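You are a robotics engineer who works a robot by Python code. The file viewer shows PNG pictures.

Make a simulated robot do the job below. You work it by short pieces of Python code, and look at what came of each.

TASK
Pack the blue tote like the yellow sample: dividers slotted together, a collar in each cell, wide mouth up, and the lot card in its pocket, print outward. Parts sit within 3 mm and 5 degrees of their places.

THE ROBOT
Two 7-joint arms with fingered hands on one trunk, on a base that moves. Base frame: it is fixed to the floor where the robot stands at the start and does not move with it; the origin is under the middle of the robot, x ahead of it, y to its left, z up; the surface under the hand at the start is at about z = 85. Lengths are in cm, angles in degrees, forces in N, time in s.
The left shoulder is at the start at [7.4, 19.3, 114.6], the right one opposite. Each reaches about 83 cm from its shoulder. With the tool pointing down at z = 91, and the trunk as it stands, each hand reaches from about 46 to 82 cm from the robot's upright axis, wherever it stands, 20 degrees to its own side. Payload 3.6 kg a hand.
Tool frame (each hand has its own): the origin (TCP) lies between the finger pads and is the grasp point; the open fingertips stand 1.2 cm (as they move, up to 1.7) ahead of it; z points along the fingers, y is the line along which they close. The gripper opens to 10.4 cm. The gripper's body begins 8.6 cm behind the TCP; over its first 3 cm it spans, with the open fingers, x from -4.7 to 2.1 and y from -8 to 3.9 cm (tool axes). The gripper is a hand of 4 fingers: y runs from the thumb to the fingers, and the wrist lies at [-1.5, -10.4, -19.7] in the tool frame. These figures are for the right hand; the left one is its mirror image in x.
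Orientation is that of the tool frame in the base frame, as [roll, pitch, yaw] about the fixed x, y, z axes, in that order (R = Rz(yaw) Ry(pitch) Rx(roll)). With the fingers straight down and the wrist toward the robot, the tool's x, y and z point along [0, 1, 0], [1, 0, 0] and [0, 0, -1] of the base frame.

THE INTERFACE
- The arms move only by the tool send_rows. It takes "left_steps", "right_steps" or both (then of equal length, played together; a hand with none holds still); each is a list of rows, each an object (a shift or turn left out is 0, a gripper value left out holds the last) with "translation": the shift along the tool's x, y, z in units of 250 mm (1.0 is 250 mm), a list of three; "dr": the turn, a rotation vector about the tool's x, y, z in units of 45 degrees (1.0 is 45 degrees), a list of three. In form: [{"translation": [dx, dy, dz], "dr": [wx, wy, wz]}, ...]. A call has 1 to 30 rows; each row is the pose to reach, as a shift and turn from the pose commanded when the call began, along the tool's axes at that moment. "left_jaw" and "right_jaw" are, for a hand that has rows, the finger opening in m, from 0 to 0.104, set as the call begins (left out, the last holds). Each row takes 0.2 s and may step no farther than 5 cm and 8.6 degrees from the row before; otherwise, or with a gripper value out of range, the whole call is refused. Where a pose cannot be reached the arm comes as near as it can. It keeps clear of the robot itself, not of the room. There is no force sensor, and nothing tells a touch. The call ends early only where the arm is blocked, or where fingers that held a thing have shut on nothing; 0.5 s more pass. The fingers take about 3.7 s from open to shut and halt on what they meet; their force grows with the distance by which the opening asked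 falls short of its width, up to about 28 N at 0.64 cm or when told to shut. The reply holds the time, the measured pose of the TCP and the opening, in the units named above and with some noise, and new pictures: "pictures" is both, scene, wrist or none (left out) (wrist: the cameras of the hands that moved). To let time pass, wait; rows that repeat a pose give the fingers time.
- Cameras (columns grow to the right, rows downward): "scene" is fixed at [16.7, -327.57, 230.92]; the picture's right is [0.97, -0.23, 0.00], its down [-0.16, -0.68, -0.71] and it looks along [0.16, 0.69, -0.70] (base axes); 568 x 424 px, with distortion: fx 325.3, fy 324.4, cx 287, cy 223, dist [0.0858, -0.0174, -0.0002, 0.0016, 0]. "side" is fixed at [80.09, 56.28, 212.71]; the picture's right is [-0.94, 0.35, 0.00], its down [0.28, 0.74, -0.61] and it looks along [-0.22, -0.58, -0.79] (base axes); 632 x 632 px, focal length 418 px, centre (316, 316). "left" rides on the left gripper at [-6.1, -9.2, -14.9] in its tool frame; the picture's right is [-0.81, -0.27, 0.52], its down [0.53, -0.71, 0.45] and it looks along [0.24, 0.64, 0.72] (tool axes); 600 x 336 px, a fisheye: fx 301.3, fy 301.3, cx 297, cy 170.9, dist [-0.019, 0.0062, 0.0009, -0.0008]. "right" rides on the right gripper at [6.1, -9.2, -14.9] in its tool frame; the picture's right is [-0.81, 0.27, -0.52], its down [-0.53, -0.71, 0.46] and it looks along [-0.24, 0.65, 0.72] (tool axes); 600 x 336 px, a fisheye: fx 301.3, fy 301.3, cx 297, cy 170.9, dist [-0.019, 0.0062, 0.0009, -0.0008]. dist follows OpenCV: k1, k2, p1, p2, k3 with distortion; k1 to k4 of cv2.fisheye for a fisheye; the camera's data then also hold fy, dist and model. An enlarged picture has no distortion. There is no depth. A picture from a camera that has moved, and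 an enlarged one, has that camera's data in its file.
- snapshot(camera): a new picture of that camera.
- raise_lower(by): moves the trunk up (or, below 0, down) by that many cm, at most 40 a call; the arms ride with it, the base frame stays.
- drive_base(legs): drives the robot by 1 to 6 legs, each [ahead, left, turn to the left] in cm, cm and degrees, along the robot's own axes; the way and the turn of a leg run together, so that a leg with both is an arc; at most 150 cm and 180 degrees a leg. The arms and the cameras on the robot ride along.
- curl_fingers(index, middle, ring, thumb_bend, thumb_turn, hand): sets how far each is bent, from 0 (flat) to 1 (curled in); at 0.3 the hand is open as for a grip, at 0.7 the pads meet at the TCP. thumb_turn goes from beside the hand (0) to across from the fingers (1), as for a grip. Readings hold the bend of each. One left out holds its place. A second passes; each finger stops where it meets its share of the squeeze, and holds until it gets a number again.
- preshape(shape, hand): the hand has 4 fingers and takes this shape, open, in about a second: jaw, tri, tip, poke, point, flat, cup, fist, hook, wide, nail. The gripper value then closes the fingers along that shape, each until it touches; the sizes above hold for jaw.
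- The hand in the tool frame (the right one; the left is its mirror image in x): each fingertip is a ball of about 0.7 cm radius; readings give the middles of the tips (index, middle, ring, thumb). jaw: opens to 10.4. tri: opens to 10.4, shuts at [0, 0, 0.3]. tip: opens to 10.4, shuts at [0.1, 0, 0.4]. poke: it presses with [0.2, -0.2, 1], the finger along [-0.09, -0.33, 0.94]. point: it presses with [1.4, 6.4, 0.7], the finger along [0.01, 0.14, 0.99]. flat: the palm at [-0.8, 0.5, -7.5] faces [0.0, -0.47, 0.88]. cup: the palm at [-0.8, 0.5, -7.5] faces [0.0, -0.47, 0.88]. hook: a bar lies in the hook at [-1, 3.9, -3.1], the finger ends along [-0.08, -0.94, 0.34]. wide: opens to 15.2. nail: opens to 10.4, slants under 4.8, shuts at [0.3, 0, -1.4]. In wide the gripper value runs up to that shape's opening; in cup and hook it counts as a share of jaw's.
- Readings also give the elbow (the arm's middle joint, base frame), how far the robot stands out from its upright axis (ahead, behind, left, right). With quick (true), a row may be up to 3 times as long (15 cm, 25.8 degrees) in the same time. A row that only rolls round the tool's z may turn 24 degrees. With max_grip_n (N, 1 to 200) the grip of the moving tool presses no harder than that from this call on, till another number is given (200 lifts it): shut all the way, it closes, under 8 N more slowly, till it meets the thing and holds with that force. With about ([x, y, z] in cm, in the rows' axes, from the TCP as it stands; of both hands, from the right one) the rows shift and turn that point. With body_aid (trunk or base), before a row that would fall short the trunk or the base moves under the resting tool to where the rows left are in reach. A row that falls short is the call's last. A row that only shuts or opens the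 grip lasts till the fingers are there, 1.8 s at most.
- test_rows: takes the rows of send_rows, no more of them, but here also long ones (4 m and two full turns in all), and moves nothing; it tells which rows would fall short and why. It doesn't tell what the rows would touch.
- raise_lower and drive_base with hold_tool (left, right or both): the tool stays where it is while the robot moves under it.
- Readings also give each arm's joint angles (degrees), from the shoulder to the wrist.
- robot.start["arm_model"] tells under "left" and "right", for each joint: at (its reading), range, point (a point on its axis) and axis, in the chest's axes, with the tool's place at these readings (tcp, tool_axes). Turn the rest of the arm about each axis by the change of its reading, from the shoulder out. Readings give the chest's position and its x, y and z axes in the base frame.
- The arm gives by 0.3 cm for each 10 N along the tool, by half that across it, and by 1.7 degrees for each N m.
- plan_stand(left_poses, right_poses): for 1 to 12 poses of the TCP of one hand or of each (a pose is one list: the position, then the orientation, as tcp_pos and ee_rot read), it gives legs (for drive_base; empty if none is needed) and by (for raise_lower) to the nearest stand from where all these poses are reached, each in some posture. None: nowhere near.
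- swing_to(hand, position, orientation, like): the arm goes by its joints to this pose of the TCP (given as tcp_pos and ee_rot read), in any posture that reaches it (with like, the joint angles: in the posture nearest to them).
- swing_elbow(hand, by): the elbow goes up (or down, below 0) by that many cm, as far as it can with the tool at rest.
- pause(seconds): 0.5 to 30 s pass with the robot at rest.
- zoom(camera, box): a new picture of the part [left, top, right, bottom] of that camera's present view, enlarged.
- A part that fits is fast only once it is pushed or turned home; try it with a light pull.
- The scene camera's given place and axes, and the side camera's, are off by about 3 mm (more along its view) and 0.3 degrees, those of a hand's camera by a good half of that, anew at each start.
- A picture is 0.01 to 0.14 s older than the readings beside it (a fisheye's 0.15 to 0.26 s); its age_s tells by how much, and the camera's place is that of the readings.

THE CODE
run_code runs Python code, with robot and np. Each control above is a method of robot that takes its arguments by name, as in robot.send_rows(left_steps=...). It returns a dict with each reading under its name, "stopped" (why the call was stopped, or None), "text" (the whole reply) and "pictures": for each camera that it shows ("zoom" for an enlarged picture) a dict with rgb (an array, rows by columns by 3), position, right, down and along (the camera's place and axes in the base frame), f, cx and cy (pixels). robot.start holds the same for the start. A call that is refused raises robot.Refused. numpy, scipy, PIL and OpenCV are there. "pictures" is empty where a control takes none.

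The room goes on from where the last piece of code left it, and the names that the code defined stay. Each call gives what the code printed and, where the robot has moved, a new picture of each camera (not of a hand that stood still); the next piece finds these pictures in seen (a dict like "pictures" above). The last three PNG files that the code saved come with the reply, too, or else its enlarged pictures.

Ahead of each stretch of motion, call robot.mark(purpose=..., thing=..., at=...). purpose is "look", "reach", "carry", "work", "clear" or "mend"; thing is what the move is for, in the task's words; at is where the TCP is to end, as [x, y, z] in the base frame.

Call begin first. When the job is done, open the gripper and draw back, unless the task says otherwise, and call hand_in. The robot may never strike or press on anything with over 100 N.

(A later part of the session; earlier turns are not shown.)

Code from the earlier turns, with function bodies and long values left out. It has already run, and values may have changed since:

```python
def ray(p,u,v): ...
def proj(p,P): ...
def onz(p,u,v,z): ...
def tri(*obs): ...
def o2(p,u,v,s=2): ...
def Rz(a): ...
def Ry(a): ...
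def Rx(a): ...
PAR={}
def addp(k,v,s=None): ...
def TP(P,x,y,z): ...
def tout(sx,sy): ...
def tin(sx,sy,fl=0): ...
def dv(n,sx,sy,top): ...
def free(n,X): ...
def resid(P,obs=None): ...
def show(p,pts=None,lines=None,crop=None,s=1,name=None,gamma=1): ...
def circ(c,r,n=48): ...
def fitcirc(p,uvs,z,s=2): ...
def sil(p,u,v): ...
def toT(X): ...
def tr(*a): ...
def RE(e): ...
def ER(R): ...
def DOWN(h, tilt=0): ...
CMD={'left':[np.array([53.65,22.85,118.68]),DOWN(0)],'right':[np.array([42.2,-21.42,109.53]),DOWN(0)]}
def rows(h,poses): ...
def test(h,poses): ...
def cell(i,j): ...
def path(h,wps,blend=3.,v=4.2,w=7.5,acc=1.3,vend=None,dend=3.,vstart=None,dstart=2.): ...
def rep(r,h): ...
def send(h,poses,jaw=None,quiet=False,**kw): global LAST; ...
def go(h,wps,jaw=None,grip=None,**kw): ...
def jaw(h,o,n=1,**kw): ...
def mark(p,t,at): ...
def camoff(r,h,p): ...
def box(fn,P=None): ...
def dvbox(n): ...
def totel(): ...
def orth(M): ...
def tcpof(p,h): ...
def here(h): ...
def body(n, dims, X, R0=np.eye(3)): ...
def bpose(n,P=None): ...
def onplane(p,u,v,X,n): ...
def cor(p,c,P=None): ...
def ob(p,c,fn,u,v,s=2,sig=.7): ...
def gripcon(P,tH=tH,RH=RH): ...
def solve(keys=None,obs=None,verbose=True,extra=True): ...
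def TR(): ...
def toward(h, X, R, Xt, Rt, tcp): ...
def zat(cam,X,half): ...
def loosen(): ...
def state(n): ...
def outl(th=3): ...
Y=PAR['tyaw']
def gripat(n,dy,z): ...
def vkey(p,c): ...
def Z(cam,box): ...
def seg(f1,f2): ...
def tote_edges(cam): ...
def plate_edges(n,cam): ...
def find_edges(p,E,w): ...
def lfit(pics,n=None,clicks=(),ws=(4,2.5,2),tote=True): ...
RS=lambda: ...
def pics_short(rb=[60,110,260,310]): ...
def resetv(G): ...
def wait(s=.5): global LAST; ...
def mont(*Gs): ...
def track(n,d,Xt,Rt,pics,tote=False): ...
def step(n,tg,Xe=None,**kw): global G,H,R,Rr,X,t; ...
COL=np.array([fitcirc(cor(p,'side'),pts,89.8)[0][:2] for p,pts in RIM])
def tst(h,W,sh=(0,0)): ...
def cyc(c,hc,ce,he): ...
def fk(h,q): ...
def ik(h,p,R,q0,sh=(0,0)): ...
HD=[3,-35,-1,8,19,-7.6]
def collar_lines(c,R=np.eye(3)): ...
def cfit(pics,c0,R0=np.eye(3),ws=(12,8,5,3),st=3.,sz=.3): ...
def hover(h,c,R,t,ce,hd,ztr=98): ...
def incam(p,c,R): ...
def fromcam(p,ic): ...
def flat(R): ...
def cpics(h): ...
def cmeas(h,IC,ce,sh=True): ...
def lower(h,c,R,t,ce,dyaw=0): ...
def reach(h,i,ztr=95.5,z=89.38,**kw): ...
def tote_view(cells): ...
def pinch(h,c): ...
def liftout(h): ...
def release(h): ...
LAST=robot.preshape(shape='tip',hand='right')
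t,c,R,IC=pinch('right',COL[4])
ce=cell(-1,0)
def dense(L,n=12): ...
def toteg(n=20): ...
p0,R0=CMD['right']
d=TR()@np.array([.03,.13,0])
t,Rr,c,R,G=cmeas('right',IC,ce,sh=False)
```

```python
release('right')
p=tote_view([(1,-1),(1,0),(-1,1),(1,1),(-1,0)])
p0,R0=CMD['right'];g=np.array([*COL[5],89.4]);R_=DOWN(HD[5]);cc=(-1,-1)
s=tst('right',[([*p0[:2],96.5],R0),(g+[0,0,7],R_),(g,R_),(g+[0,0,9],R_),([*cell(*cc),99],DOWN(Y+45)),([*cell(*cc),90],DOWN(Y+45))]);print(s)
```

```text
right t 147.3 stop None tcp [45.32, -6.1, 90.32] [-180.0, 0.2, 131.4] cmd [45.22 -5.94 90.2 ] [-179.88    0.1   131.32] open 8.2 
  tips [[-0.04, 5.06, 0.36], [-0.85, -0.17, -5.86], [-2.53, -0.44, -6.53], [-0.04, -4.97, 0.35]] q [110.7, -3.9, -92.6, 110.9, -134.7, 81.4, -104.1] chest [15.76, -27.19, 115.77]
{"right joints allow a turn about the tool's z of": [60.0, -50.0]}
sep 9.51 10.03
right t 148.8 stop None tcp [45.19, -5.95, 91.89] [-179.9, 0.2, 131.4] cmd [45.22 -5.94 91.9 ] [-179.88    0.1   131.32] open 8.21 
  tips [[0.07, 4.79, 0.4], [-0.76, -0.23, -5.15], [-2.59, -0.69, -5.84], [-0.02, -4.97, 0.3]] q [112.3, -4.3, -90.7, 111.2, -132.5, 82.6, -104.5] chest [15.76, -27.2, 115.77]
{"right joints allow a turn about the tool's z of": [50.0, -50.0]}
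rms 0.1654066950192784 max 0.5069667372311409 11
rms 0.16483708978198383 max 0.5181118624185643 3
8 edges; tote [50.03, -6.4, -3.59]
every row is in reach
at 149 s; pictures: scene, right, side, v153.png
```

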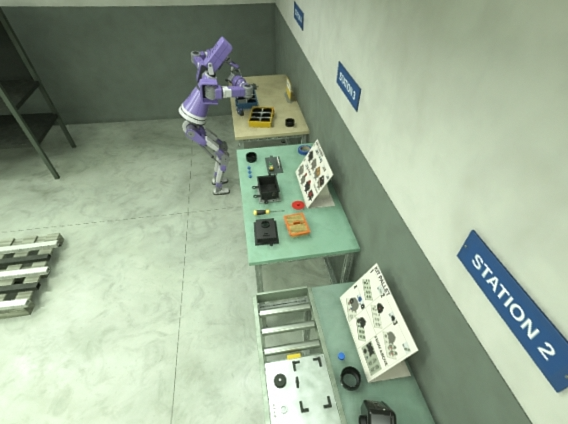

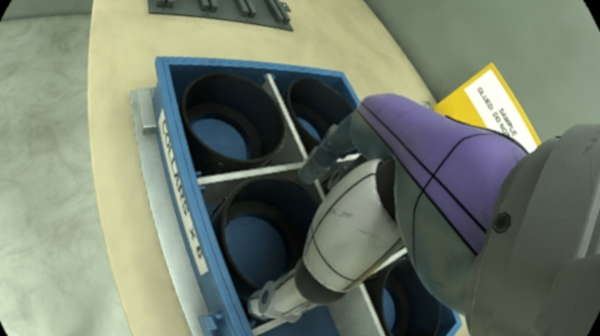

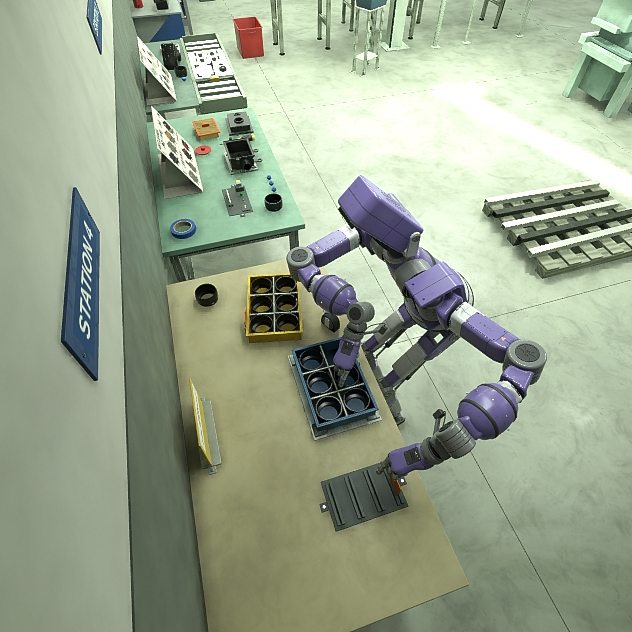

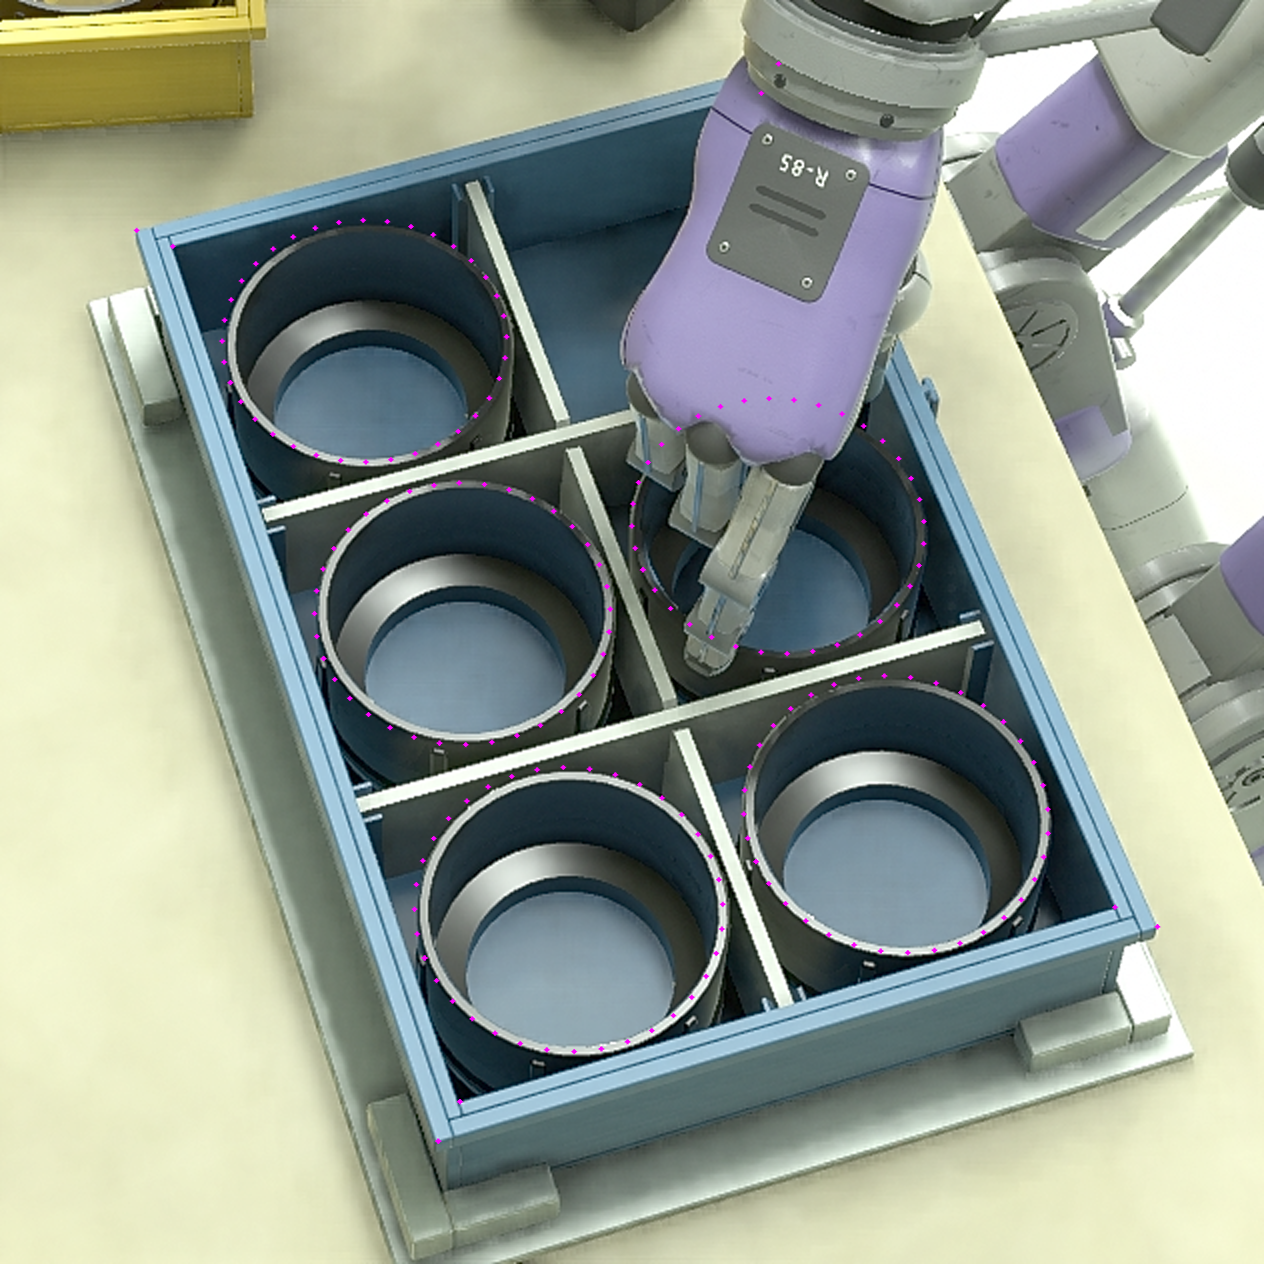

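```python
t,Rr,c=reach('right',5,ztr=97,z=89.38)
```

```text
right t 154.0 stop None tcp [81.76, -60.64, 89.36] [179.9, -0.1, 82.6] cmd [ 81.69 -60.63  89.38] [180.    0.   82.4] open 9.31 
  tips [[-0.04, 5.9, 0.18], [-0.77, -0.36, -4.81], [-2.43, -0.72, -5.63], [-0.02, -5.97, 0.18]] q [111.0, 41.4, -83.6, 55.2, -111.5, 52.5, -153.1] chest [15.61, -27.15, 115.47]
{"right joints allow a turn about the tool's z of": [60.0, -10.0]}
by camera [ 81.84 -60.61  89.41] [179.84  -0.11  82.57] cmd [ 81.69 -60.63  89.38] [180.    0.   82.4]
collar [ 81.77 -60.7   89.71] tilt [-0. -0.] n [23, 13, 31] med 0.15
in hand [-0.1  -0.05 -0.3 ]
at 155 s; pictures: scene, right, side, v154.png
```

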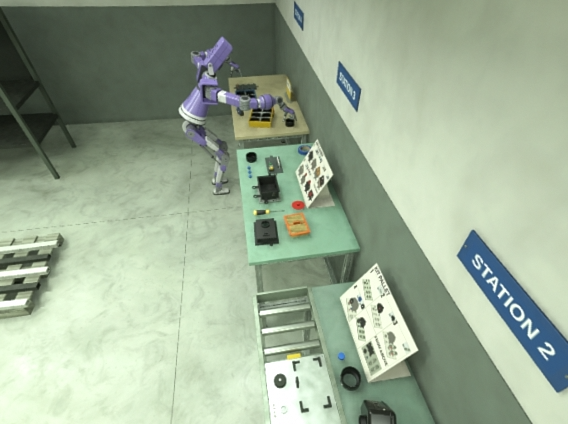

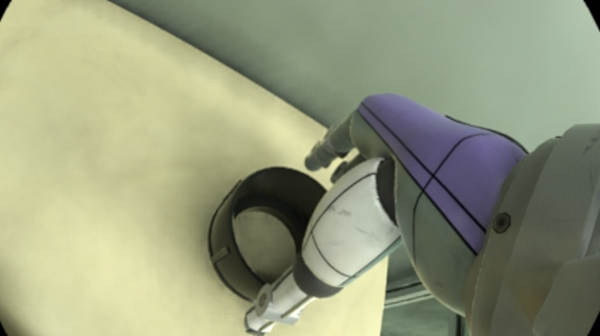

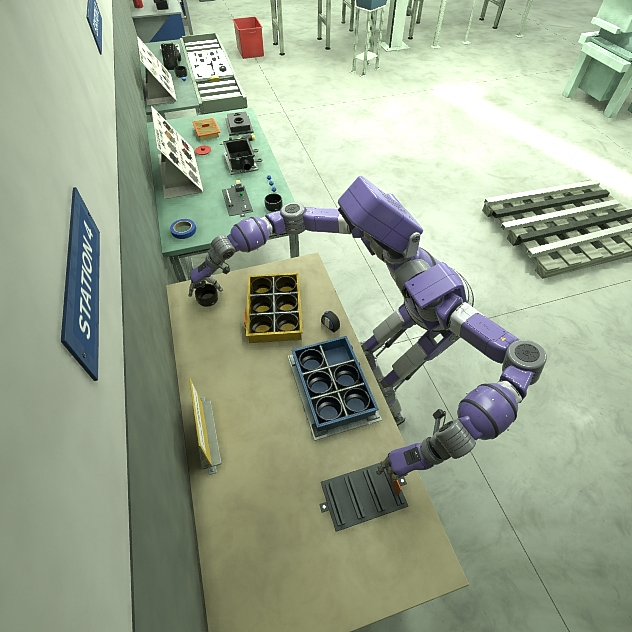

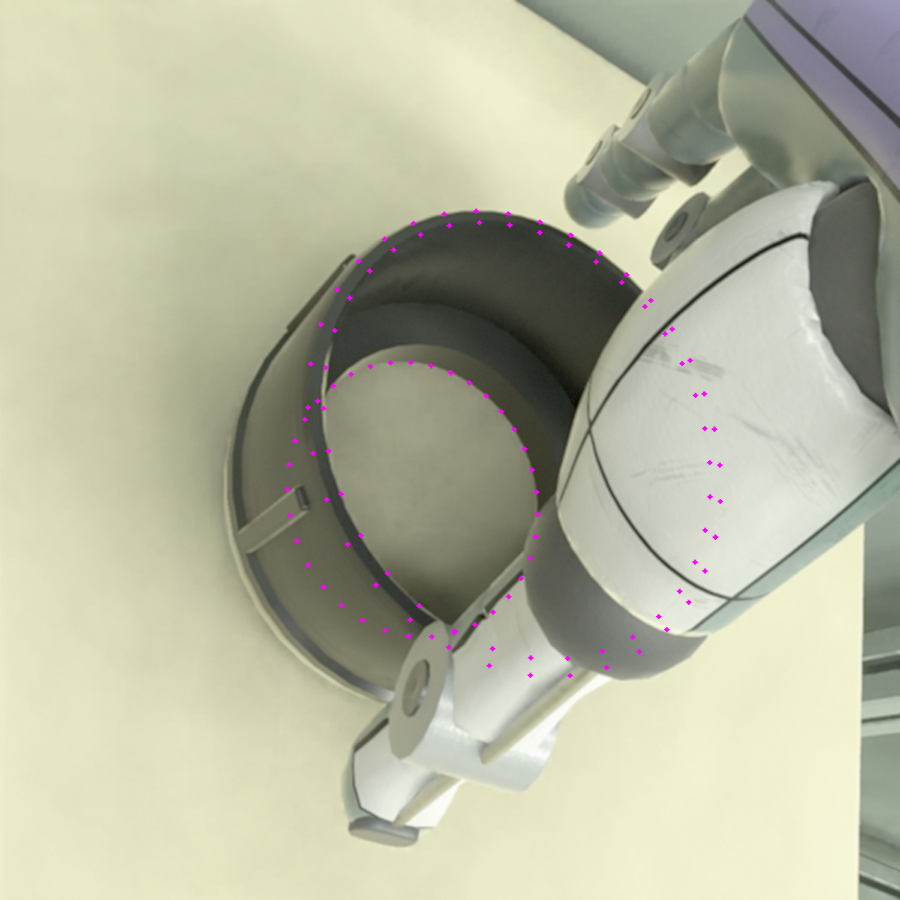

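```python
t,c,R,IC=pinch('right',COL[5])
tp=np.array(LAST['right_fingertips']);dep=tp[[0,3],2]+(c[2]-t[2]);print('tip depth',dep)
assert dep.min()>.3
ce=cell(-1,-1)
mark('carry','collar',[*ce,90.3])
hover('right',c,R,t,ce+[0,.1],Y+45,ztr=99.5)
t,Rr,c,R,G=cmeas('right',IC,ce,sh=False)
for p in (G[1],G[2]): show(cor(p,p['cam']),pts=np.concatenate(collar_lines(c,R)[:1]+collar_lines(c,R)[3:]+toteg()),s=2,gamma=.7)
```

```text
right t 158.5 stop None tcp [81.76, -60.64, 89.4] [179.8, -0.2, 82.6] cmd [ 81.69 -60.63  89.38] [180.    0.   82.4] open 7.96 
  tips [[-0.06, 4.55, 0.36], [-0.85, -0.32, -5.28], [-2.49, -0.74, -5.95], [0.01, -4.85, 0.33]] q [111.0, 41.4, -83.6, 55.3, -111.5, 52.5, -153.0] chest [15.61, -27.15, 115.47]
{"right joints allow a turn about the tool's z of": [60.0, -10.0]}
by camera [ 81.84 -60.61  89.44] [179.81  -0.12  82.57] cmd [ 81.69 -60.63  89.38] [180.    0.   82.4]
collar [ 81.84 -60.74  89.68] tilt [ 0.03 -0.12] n [24, 13, 41] med 0.25
in hand [-0.13  0.01 -0.24]
sep 9.399999999999999
tip depth [0.6  0.57]
right t 163.9 stop None tcp [44.5, -15.44, 95.95] [180.0, -0.2, 131.6] cmd [ 44.47 -15.39  96.11] [-179.88    0.05  131.32] open 8.0 
  tips [[-0.06, 4.55, 0.36], [-0.81, -0.22, -5.87], [-2.56, -0.48, -6.48], [0.02, -4.71, 0.33]] q [119.7, 12.7, -87.9, 130.6, -124.8, 83.0, -101.7] chest [15.71, -27.17, 115.76]
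{"right joints allow a turn about the tool's z of": [320.0, -50.0]}
by camera [ 44.47 -15.39  96.09] [179.87  -0.16 131.5 ] cmd [ 44.47 -15.39  96.11] [-179.88    0.05  131.32]
by readings [-0.16  0.07  5.35]
rms 0.746753915546964 max 4.9914487986244875 10
rms 0.3980693632306916 max 6.039437347185006 9
rms 0.19240281590012145 max 1.3701369217961337 9
19 edges; tote [50.03, -6.4, -3.63]
to cell: top [-0.19 -0.03  5.48] bottom [-0.2  -0.03  0.76]
at 164 s; pictures: scene, right, side, v155.png, v156.png
```

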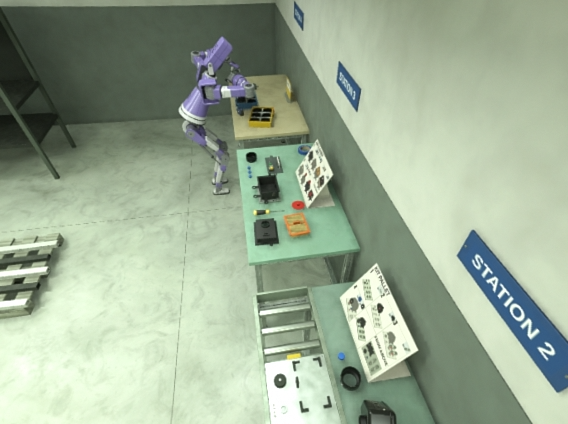

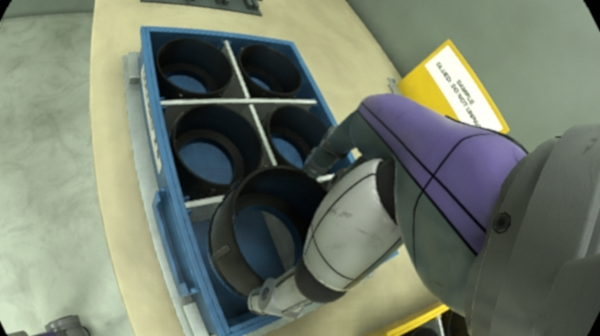

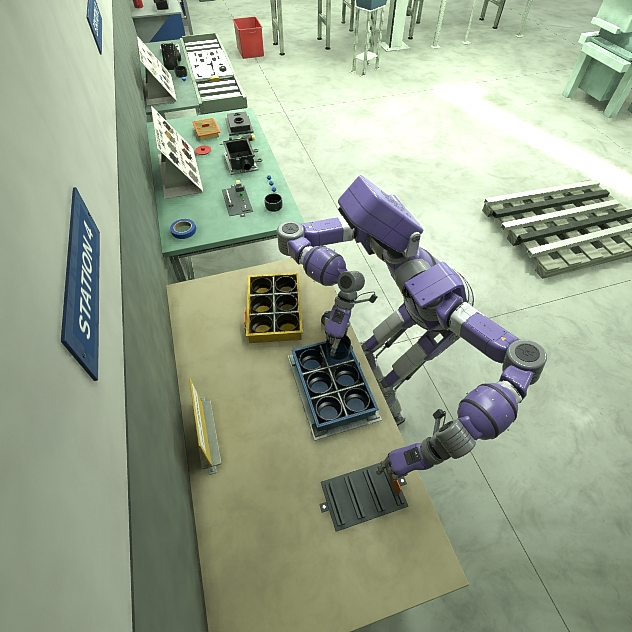

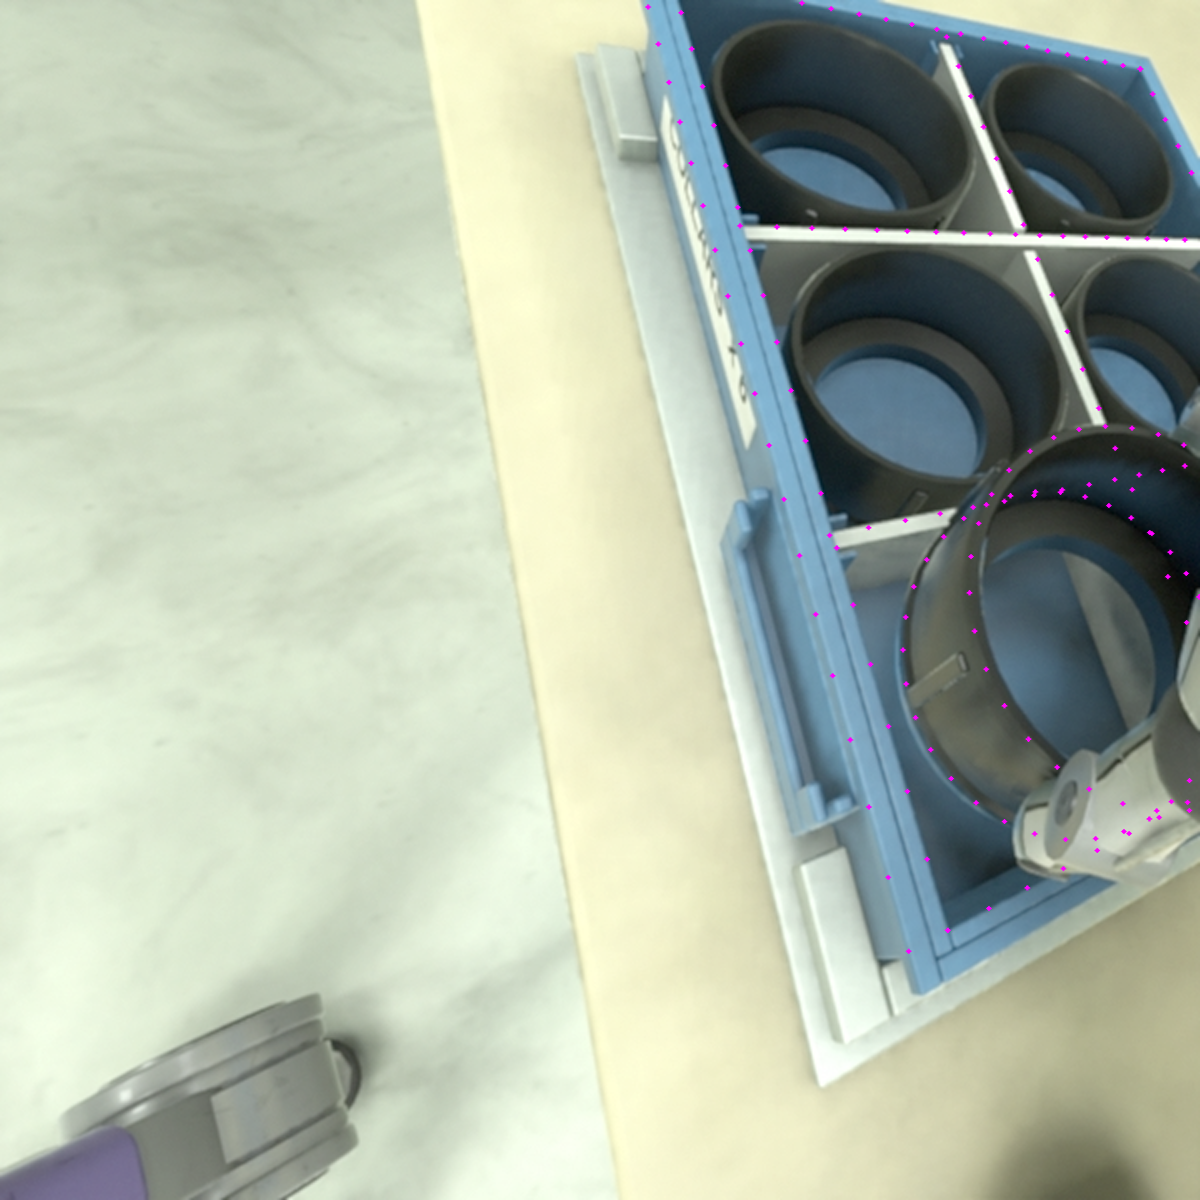

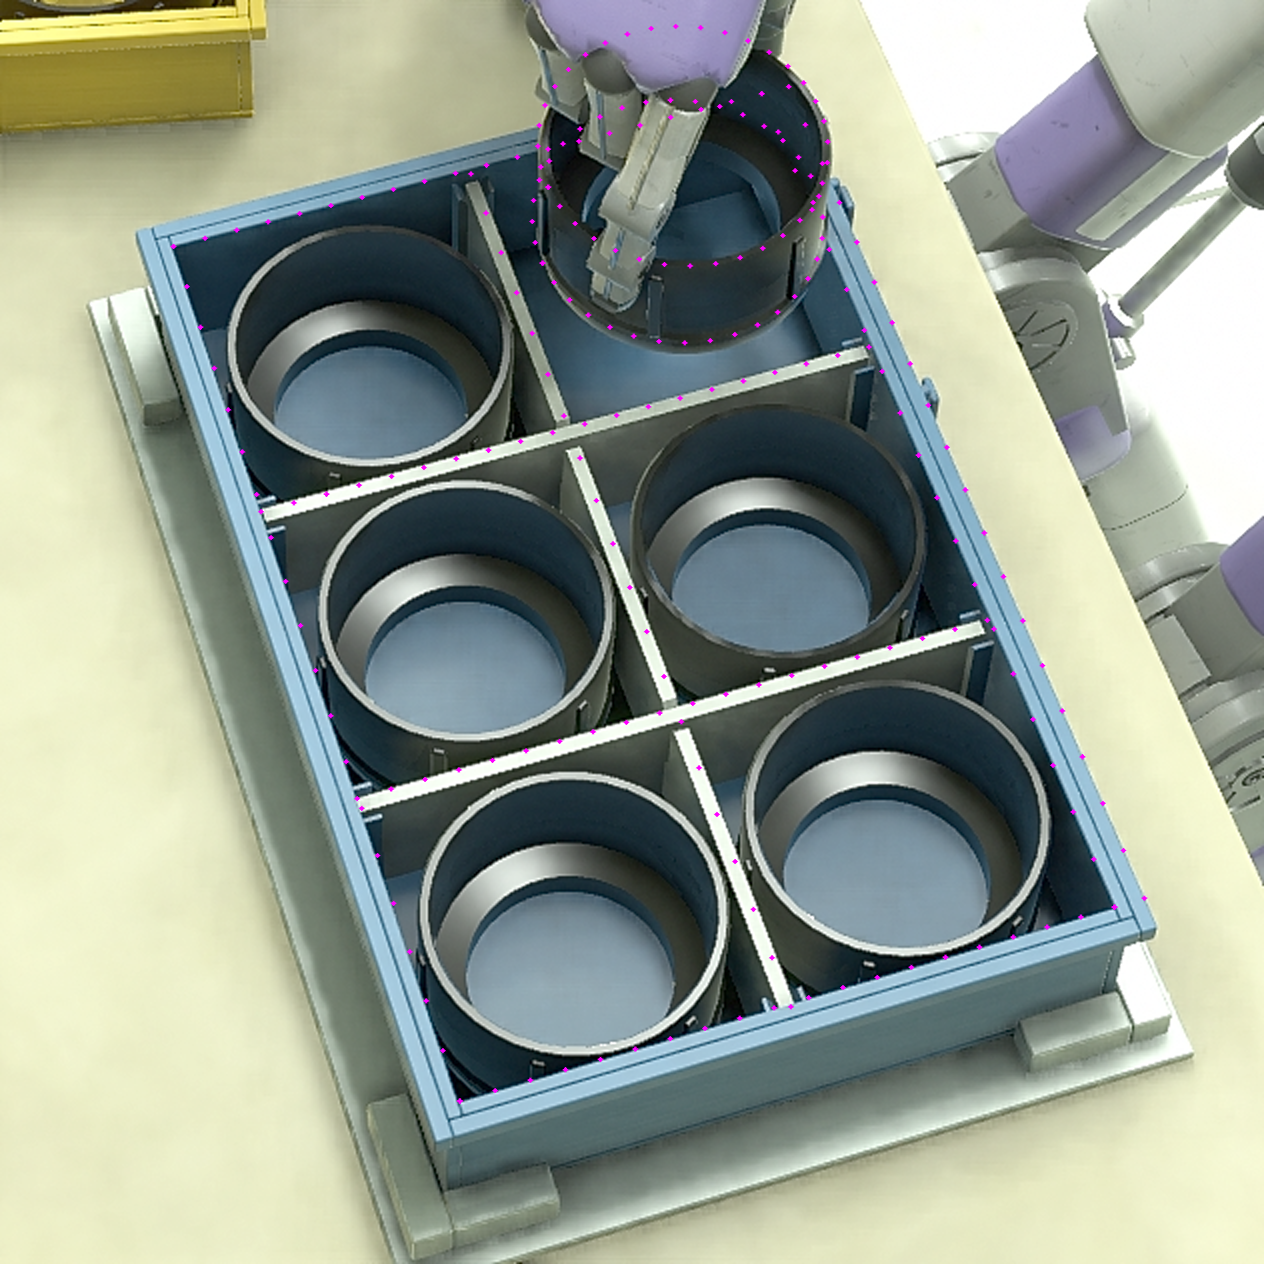

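```python
PK1=[Z('right',[110,175,250,315]),G[0],G[1],G[2]]
p0,R0=CMD['right'];d=TR()@np.array([.25,0.0,0])
go('right',[(p0+d+[0,0,-.35],R0),(p0+d+[0,0,-5.93],R0)],v=1.0,w=4,acc=.5,vend=.4,dend=1.2,blend=.15,vstart=.35,dstart=.7)
t,Rr,c,R,G=cmeas('right',IC,ce,sh=False)
for p in (G[0],G[2]): show(cor(p,p['cam']),pts=np.concatenate(collar_lines([*ce,PAR['tz']-.35])[:1]+toteg()),s=2,gamma=.7)
show(cor(PK1[0],'right'),s=2,gamma=.8)
```

```text
right t 166.4 stop None tcp [44.76, -15.29, 90.23] [179.9, -0.2, 131.6] cmd [ 44.72 -15.41  90.18] [-179.88    0.05  131.32] open 8.0 
  tips [[-0.06, 4.55, 0.36], [-0.81, -0.22, -5.87], [-2.56, -0.48, -6.48], [-0.09, -4.78, 0.24]] q [113.6, 12.9, -95.6, 129.0, -135.3, 79.6, -100.9] chest [15.69, -27.19, 115.76]
{"right joints allow a turn about the tool's z of": [300.0, -50.0]}
by camera [ 44.85 -15.37  90.24] [179.88  -0.09 131.49] cmd [ 44.72 -15.41  90.18] [-179.88    0.05  131.32]
by readings [ 0.22  0.12 -0.5 ]
rms 0.8766456862588805 max 8.296716061785988 10
rms 0.42633985078795916 max 5.544836881126753 9
rms 0.20311938643548488 max 2.1788463195029997 10
16 edges; tote [50.03, -6.4, -3.63]
to cell: top [ 0.1   0.12 -0.3 ] bottom [ 0.1   0.12 -5.02]
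at 166 s; pictures: scene, right, side, v157.png, v158.png, v159.png
```

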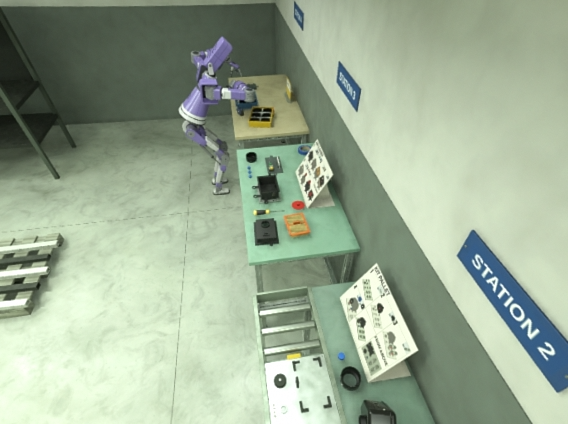

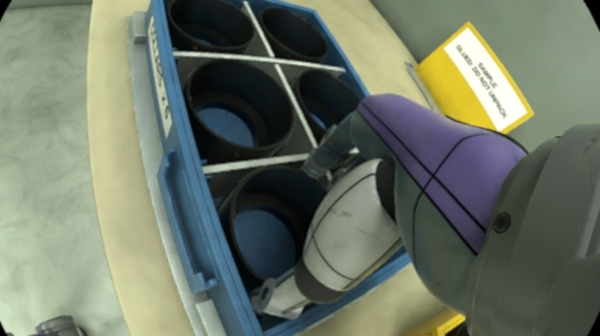

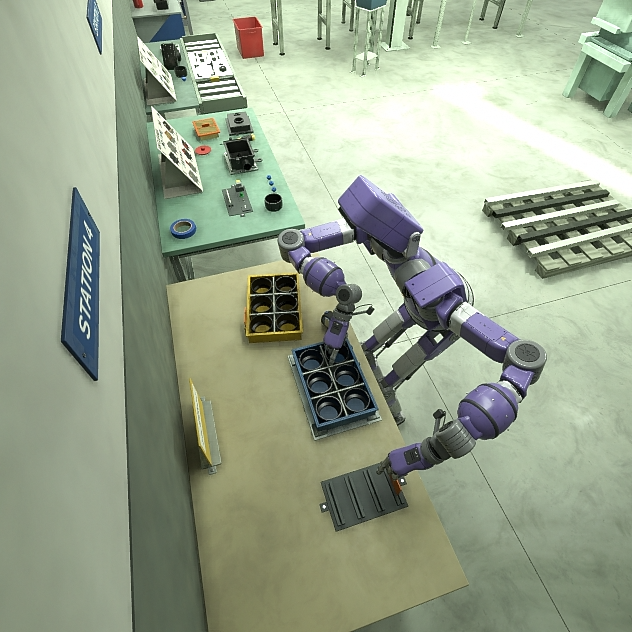

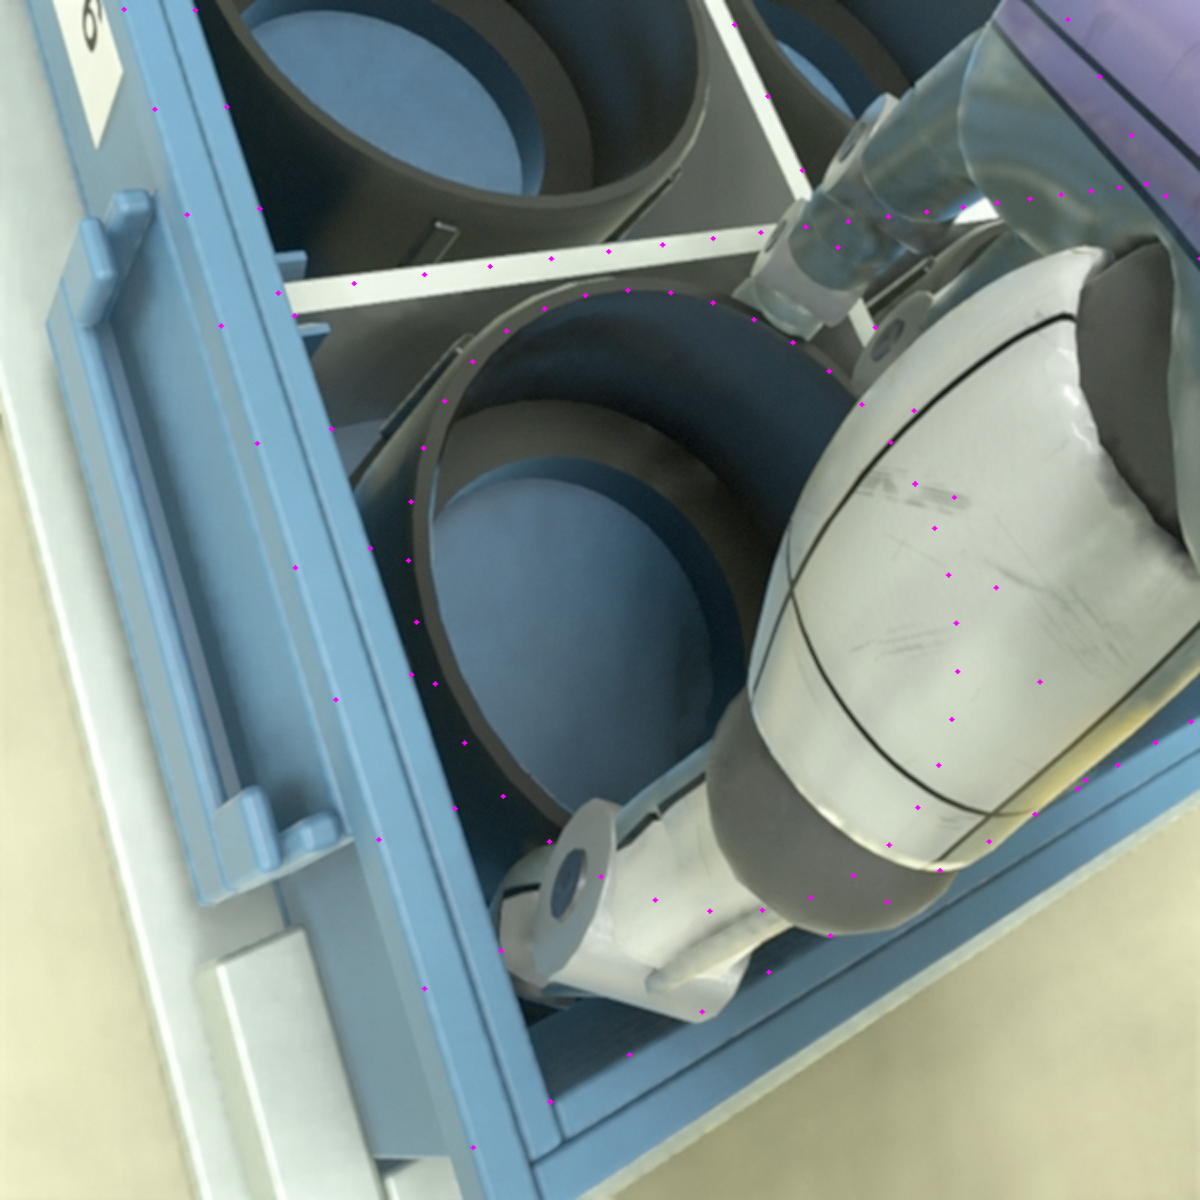

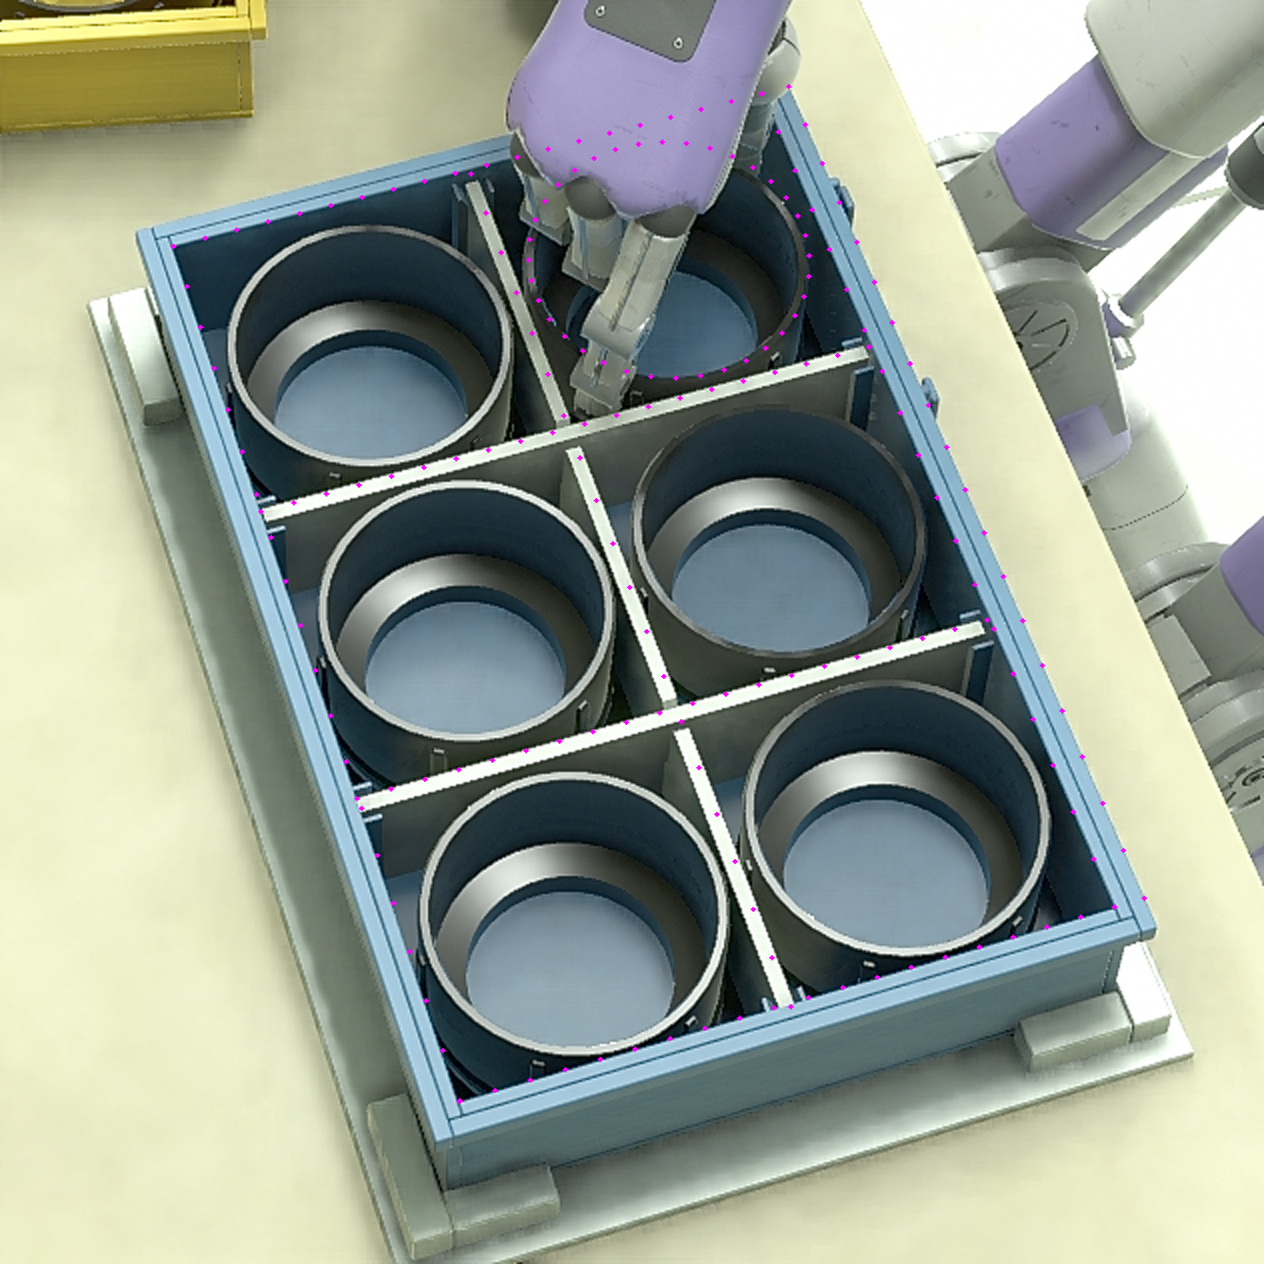

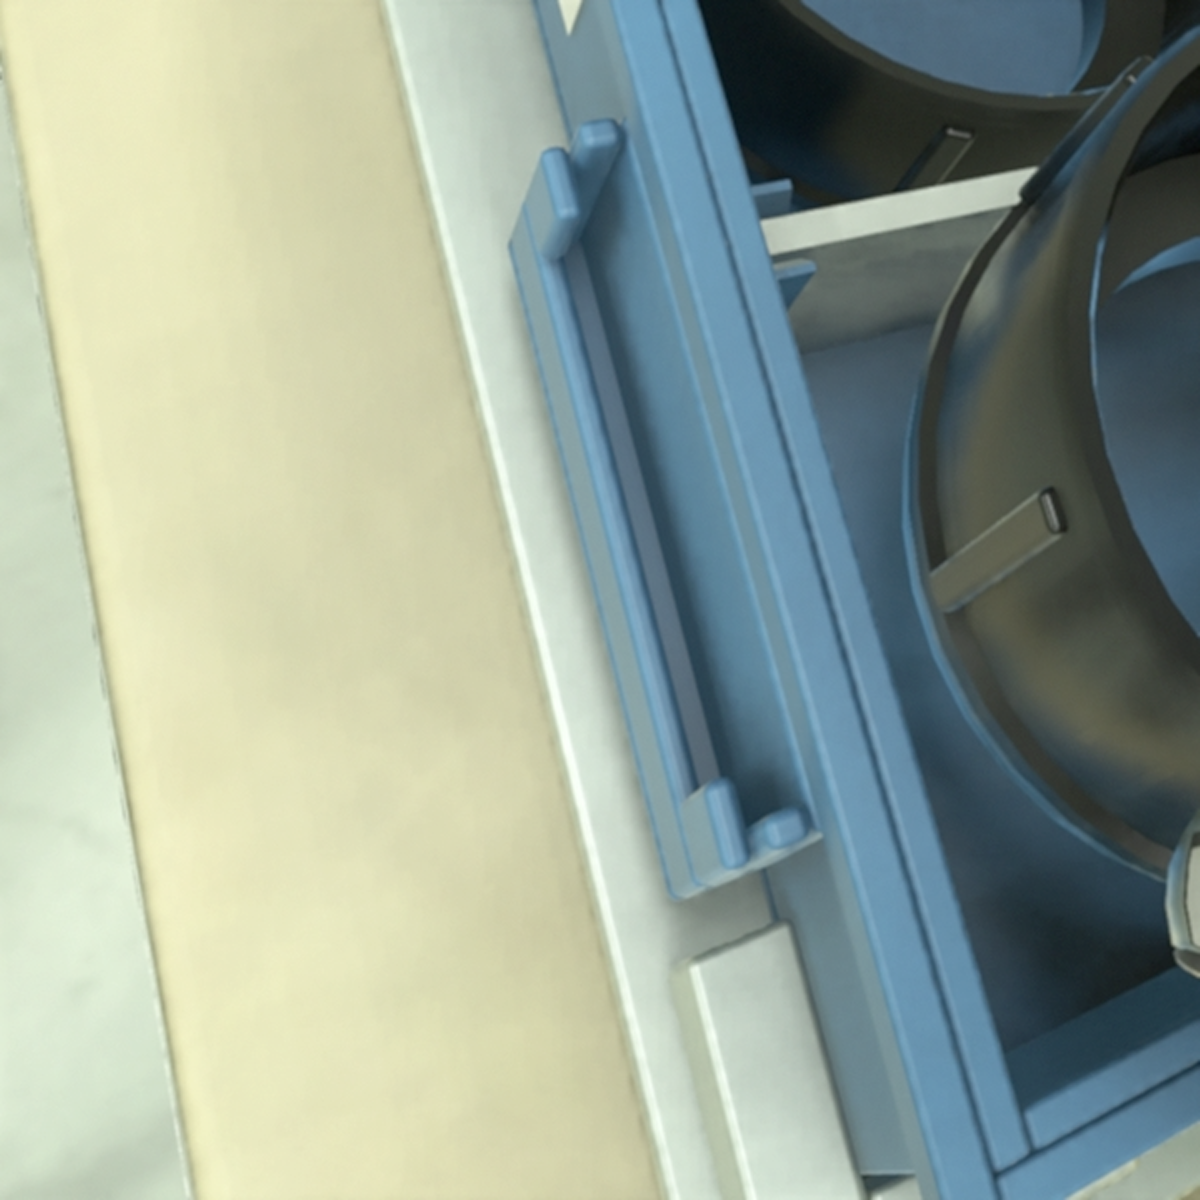

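```python
h='right'
mark('clear','collar',[50,-32,102])
tp=np.array(LAST[h+'_fingertips']);s0=tp[0,1]-tp[3,1]
r=jaw(h,LAST['right_opening']+.4,n=2)
tp=np.array(r[h+'_fingertips']);s1=tp[0,1]-tp[3,1];print('sep',s0,s1)
PK2=[Z('right',[115,135,275,295])]+cpics('right')
assert s1>s0+.25
liftout(h)
p=tote_view([(i,j) for i in(1,-1) for j in(1,0,-1)])
p0,R0=CMD[h]
for hd in (41,35,30):
  for sh in (0,17):
    print(hd,sh,tst(h,[(p0+[0,0,7],R0),([50,-32,102],DOWN(hd)),([50+sh,-32,102],DOWN(hd))])[:150])
lfit(PK2,None,(),ws=(7,4,2.5));lfit(PK1,None,(),ws=(4,2.5))
for P in (PK1,PK2): show(cor(P[0],'right'),pts=np.concatenate(toteg(40)),s=2,gamma=.8)
```

```text
right t 167.2 stop None tcp [44.79, -15.32, 90.18] [179.9, -0.1, 131.6] cmd [ 44.72 -15.41  90.18] [-179.88    0.05  131.32] open 8.54 
  tips [[-0.05, 4.84, 0.38], [-0.81, -0.22, -5.87], [-2.56, -0.48, -6.48], [0.04, -4.96, 0.29]] q [113.6, 12.9, -95.6, 129.0, -135.3, 79.6, -100.9] chest [15.7, -27.18, 115.76]
{"right joints allow a turn about the tool's z of": [300.0, -50.0]}
sep 9.33 9.8
right t 168.7 stop None tcp [45.01, -15.46, 91.87] [179.9, -0.2, 131.6] cmd [ 44.72 -15.41  91.88] [-179.88    0.05  131.32] open 8.58 
  tips [[0.0, 4.81, 0.4], [-0.82, -0.38, -5.12], [-2.51, -0.79, -5.76], [0.04, -4.96, 0.29]] q [115.4, 13.1, -93.4, 129.5, -132.2, 80.4, -101.5] chest [15.71, -27.18, 115.76]
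{"right joints allow a turn about the tool's z of": [300.0, -50.0]}
rms 0.16199316568244485 max 0.3939455953854125 9
rms 0.1605129821474843 max 0.33064208461351696 4
8 edges; tote [50.03, -6.4, -3.65]
41 0 every row is in reach
41 17 every row is in reach
35 0 every row is in reach
35 17 every row is in reach
30 0 every row is in reach
30 17 every row is in reach
rms 0.8124652753819983 max 7.098244240325643 10
rms 0.2629697132902257 max 3.9803583290860454 9
rms 0.19535130720281152 max 1.8868004004088463 10
17 edges; tote [50.03, -6.4, -3.64]
rms 0.3941780218626769 max 5.961150419326861 9
rms 0.22138211708416064 max 1.7473413880664406 9
23 edges; tote [50.03, -6.4, -3.63]
at 169 s; pictures: scene, right, side, v160.png, v161.png, v162.png
```

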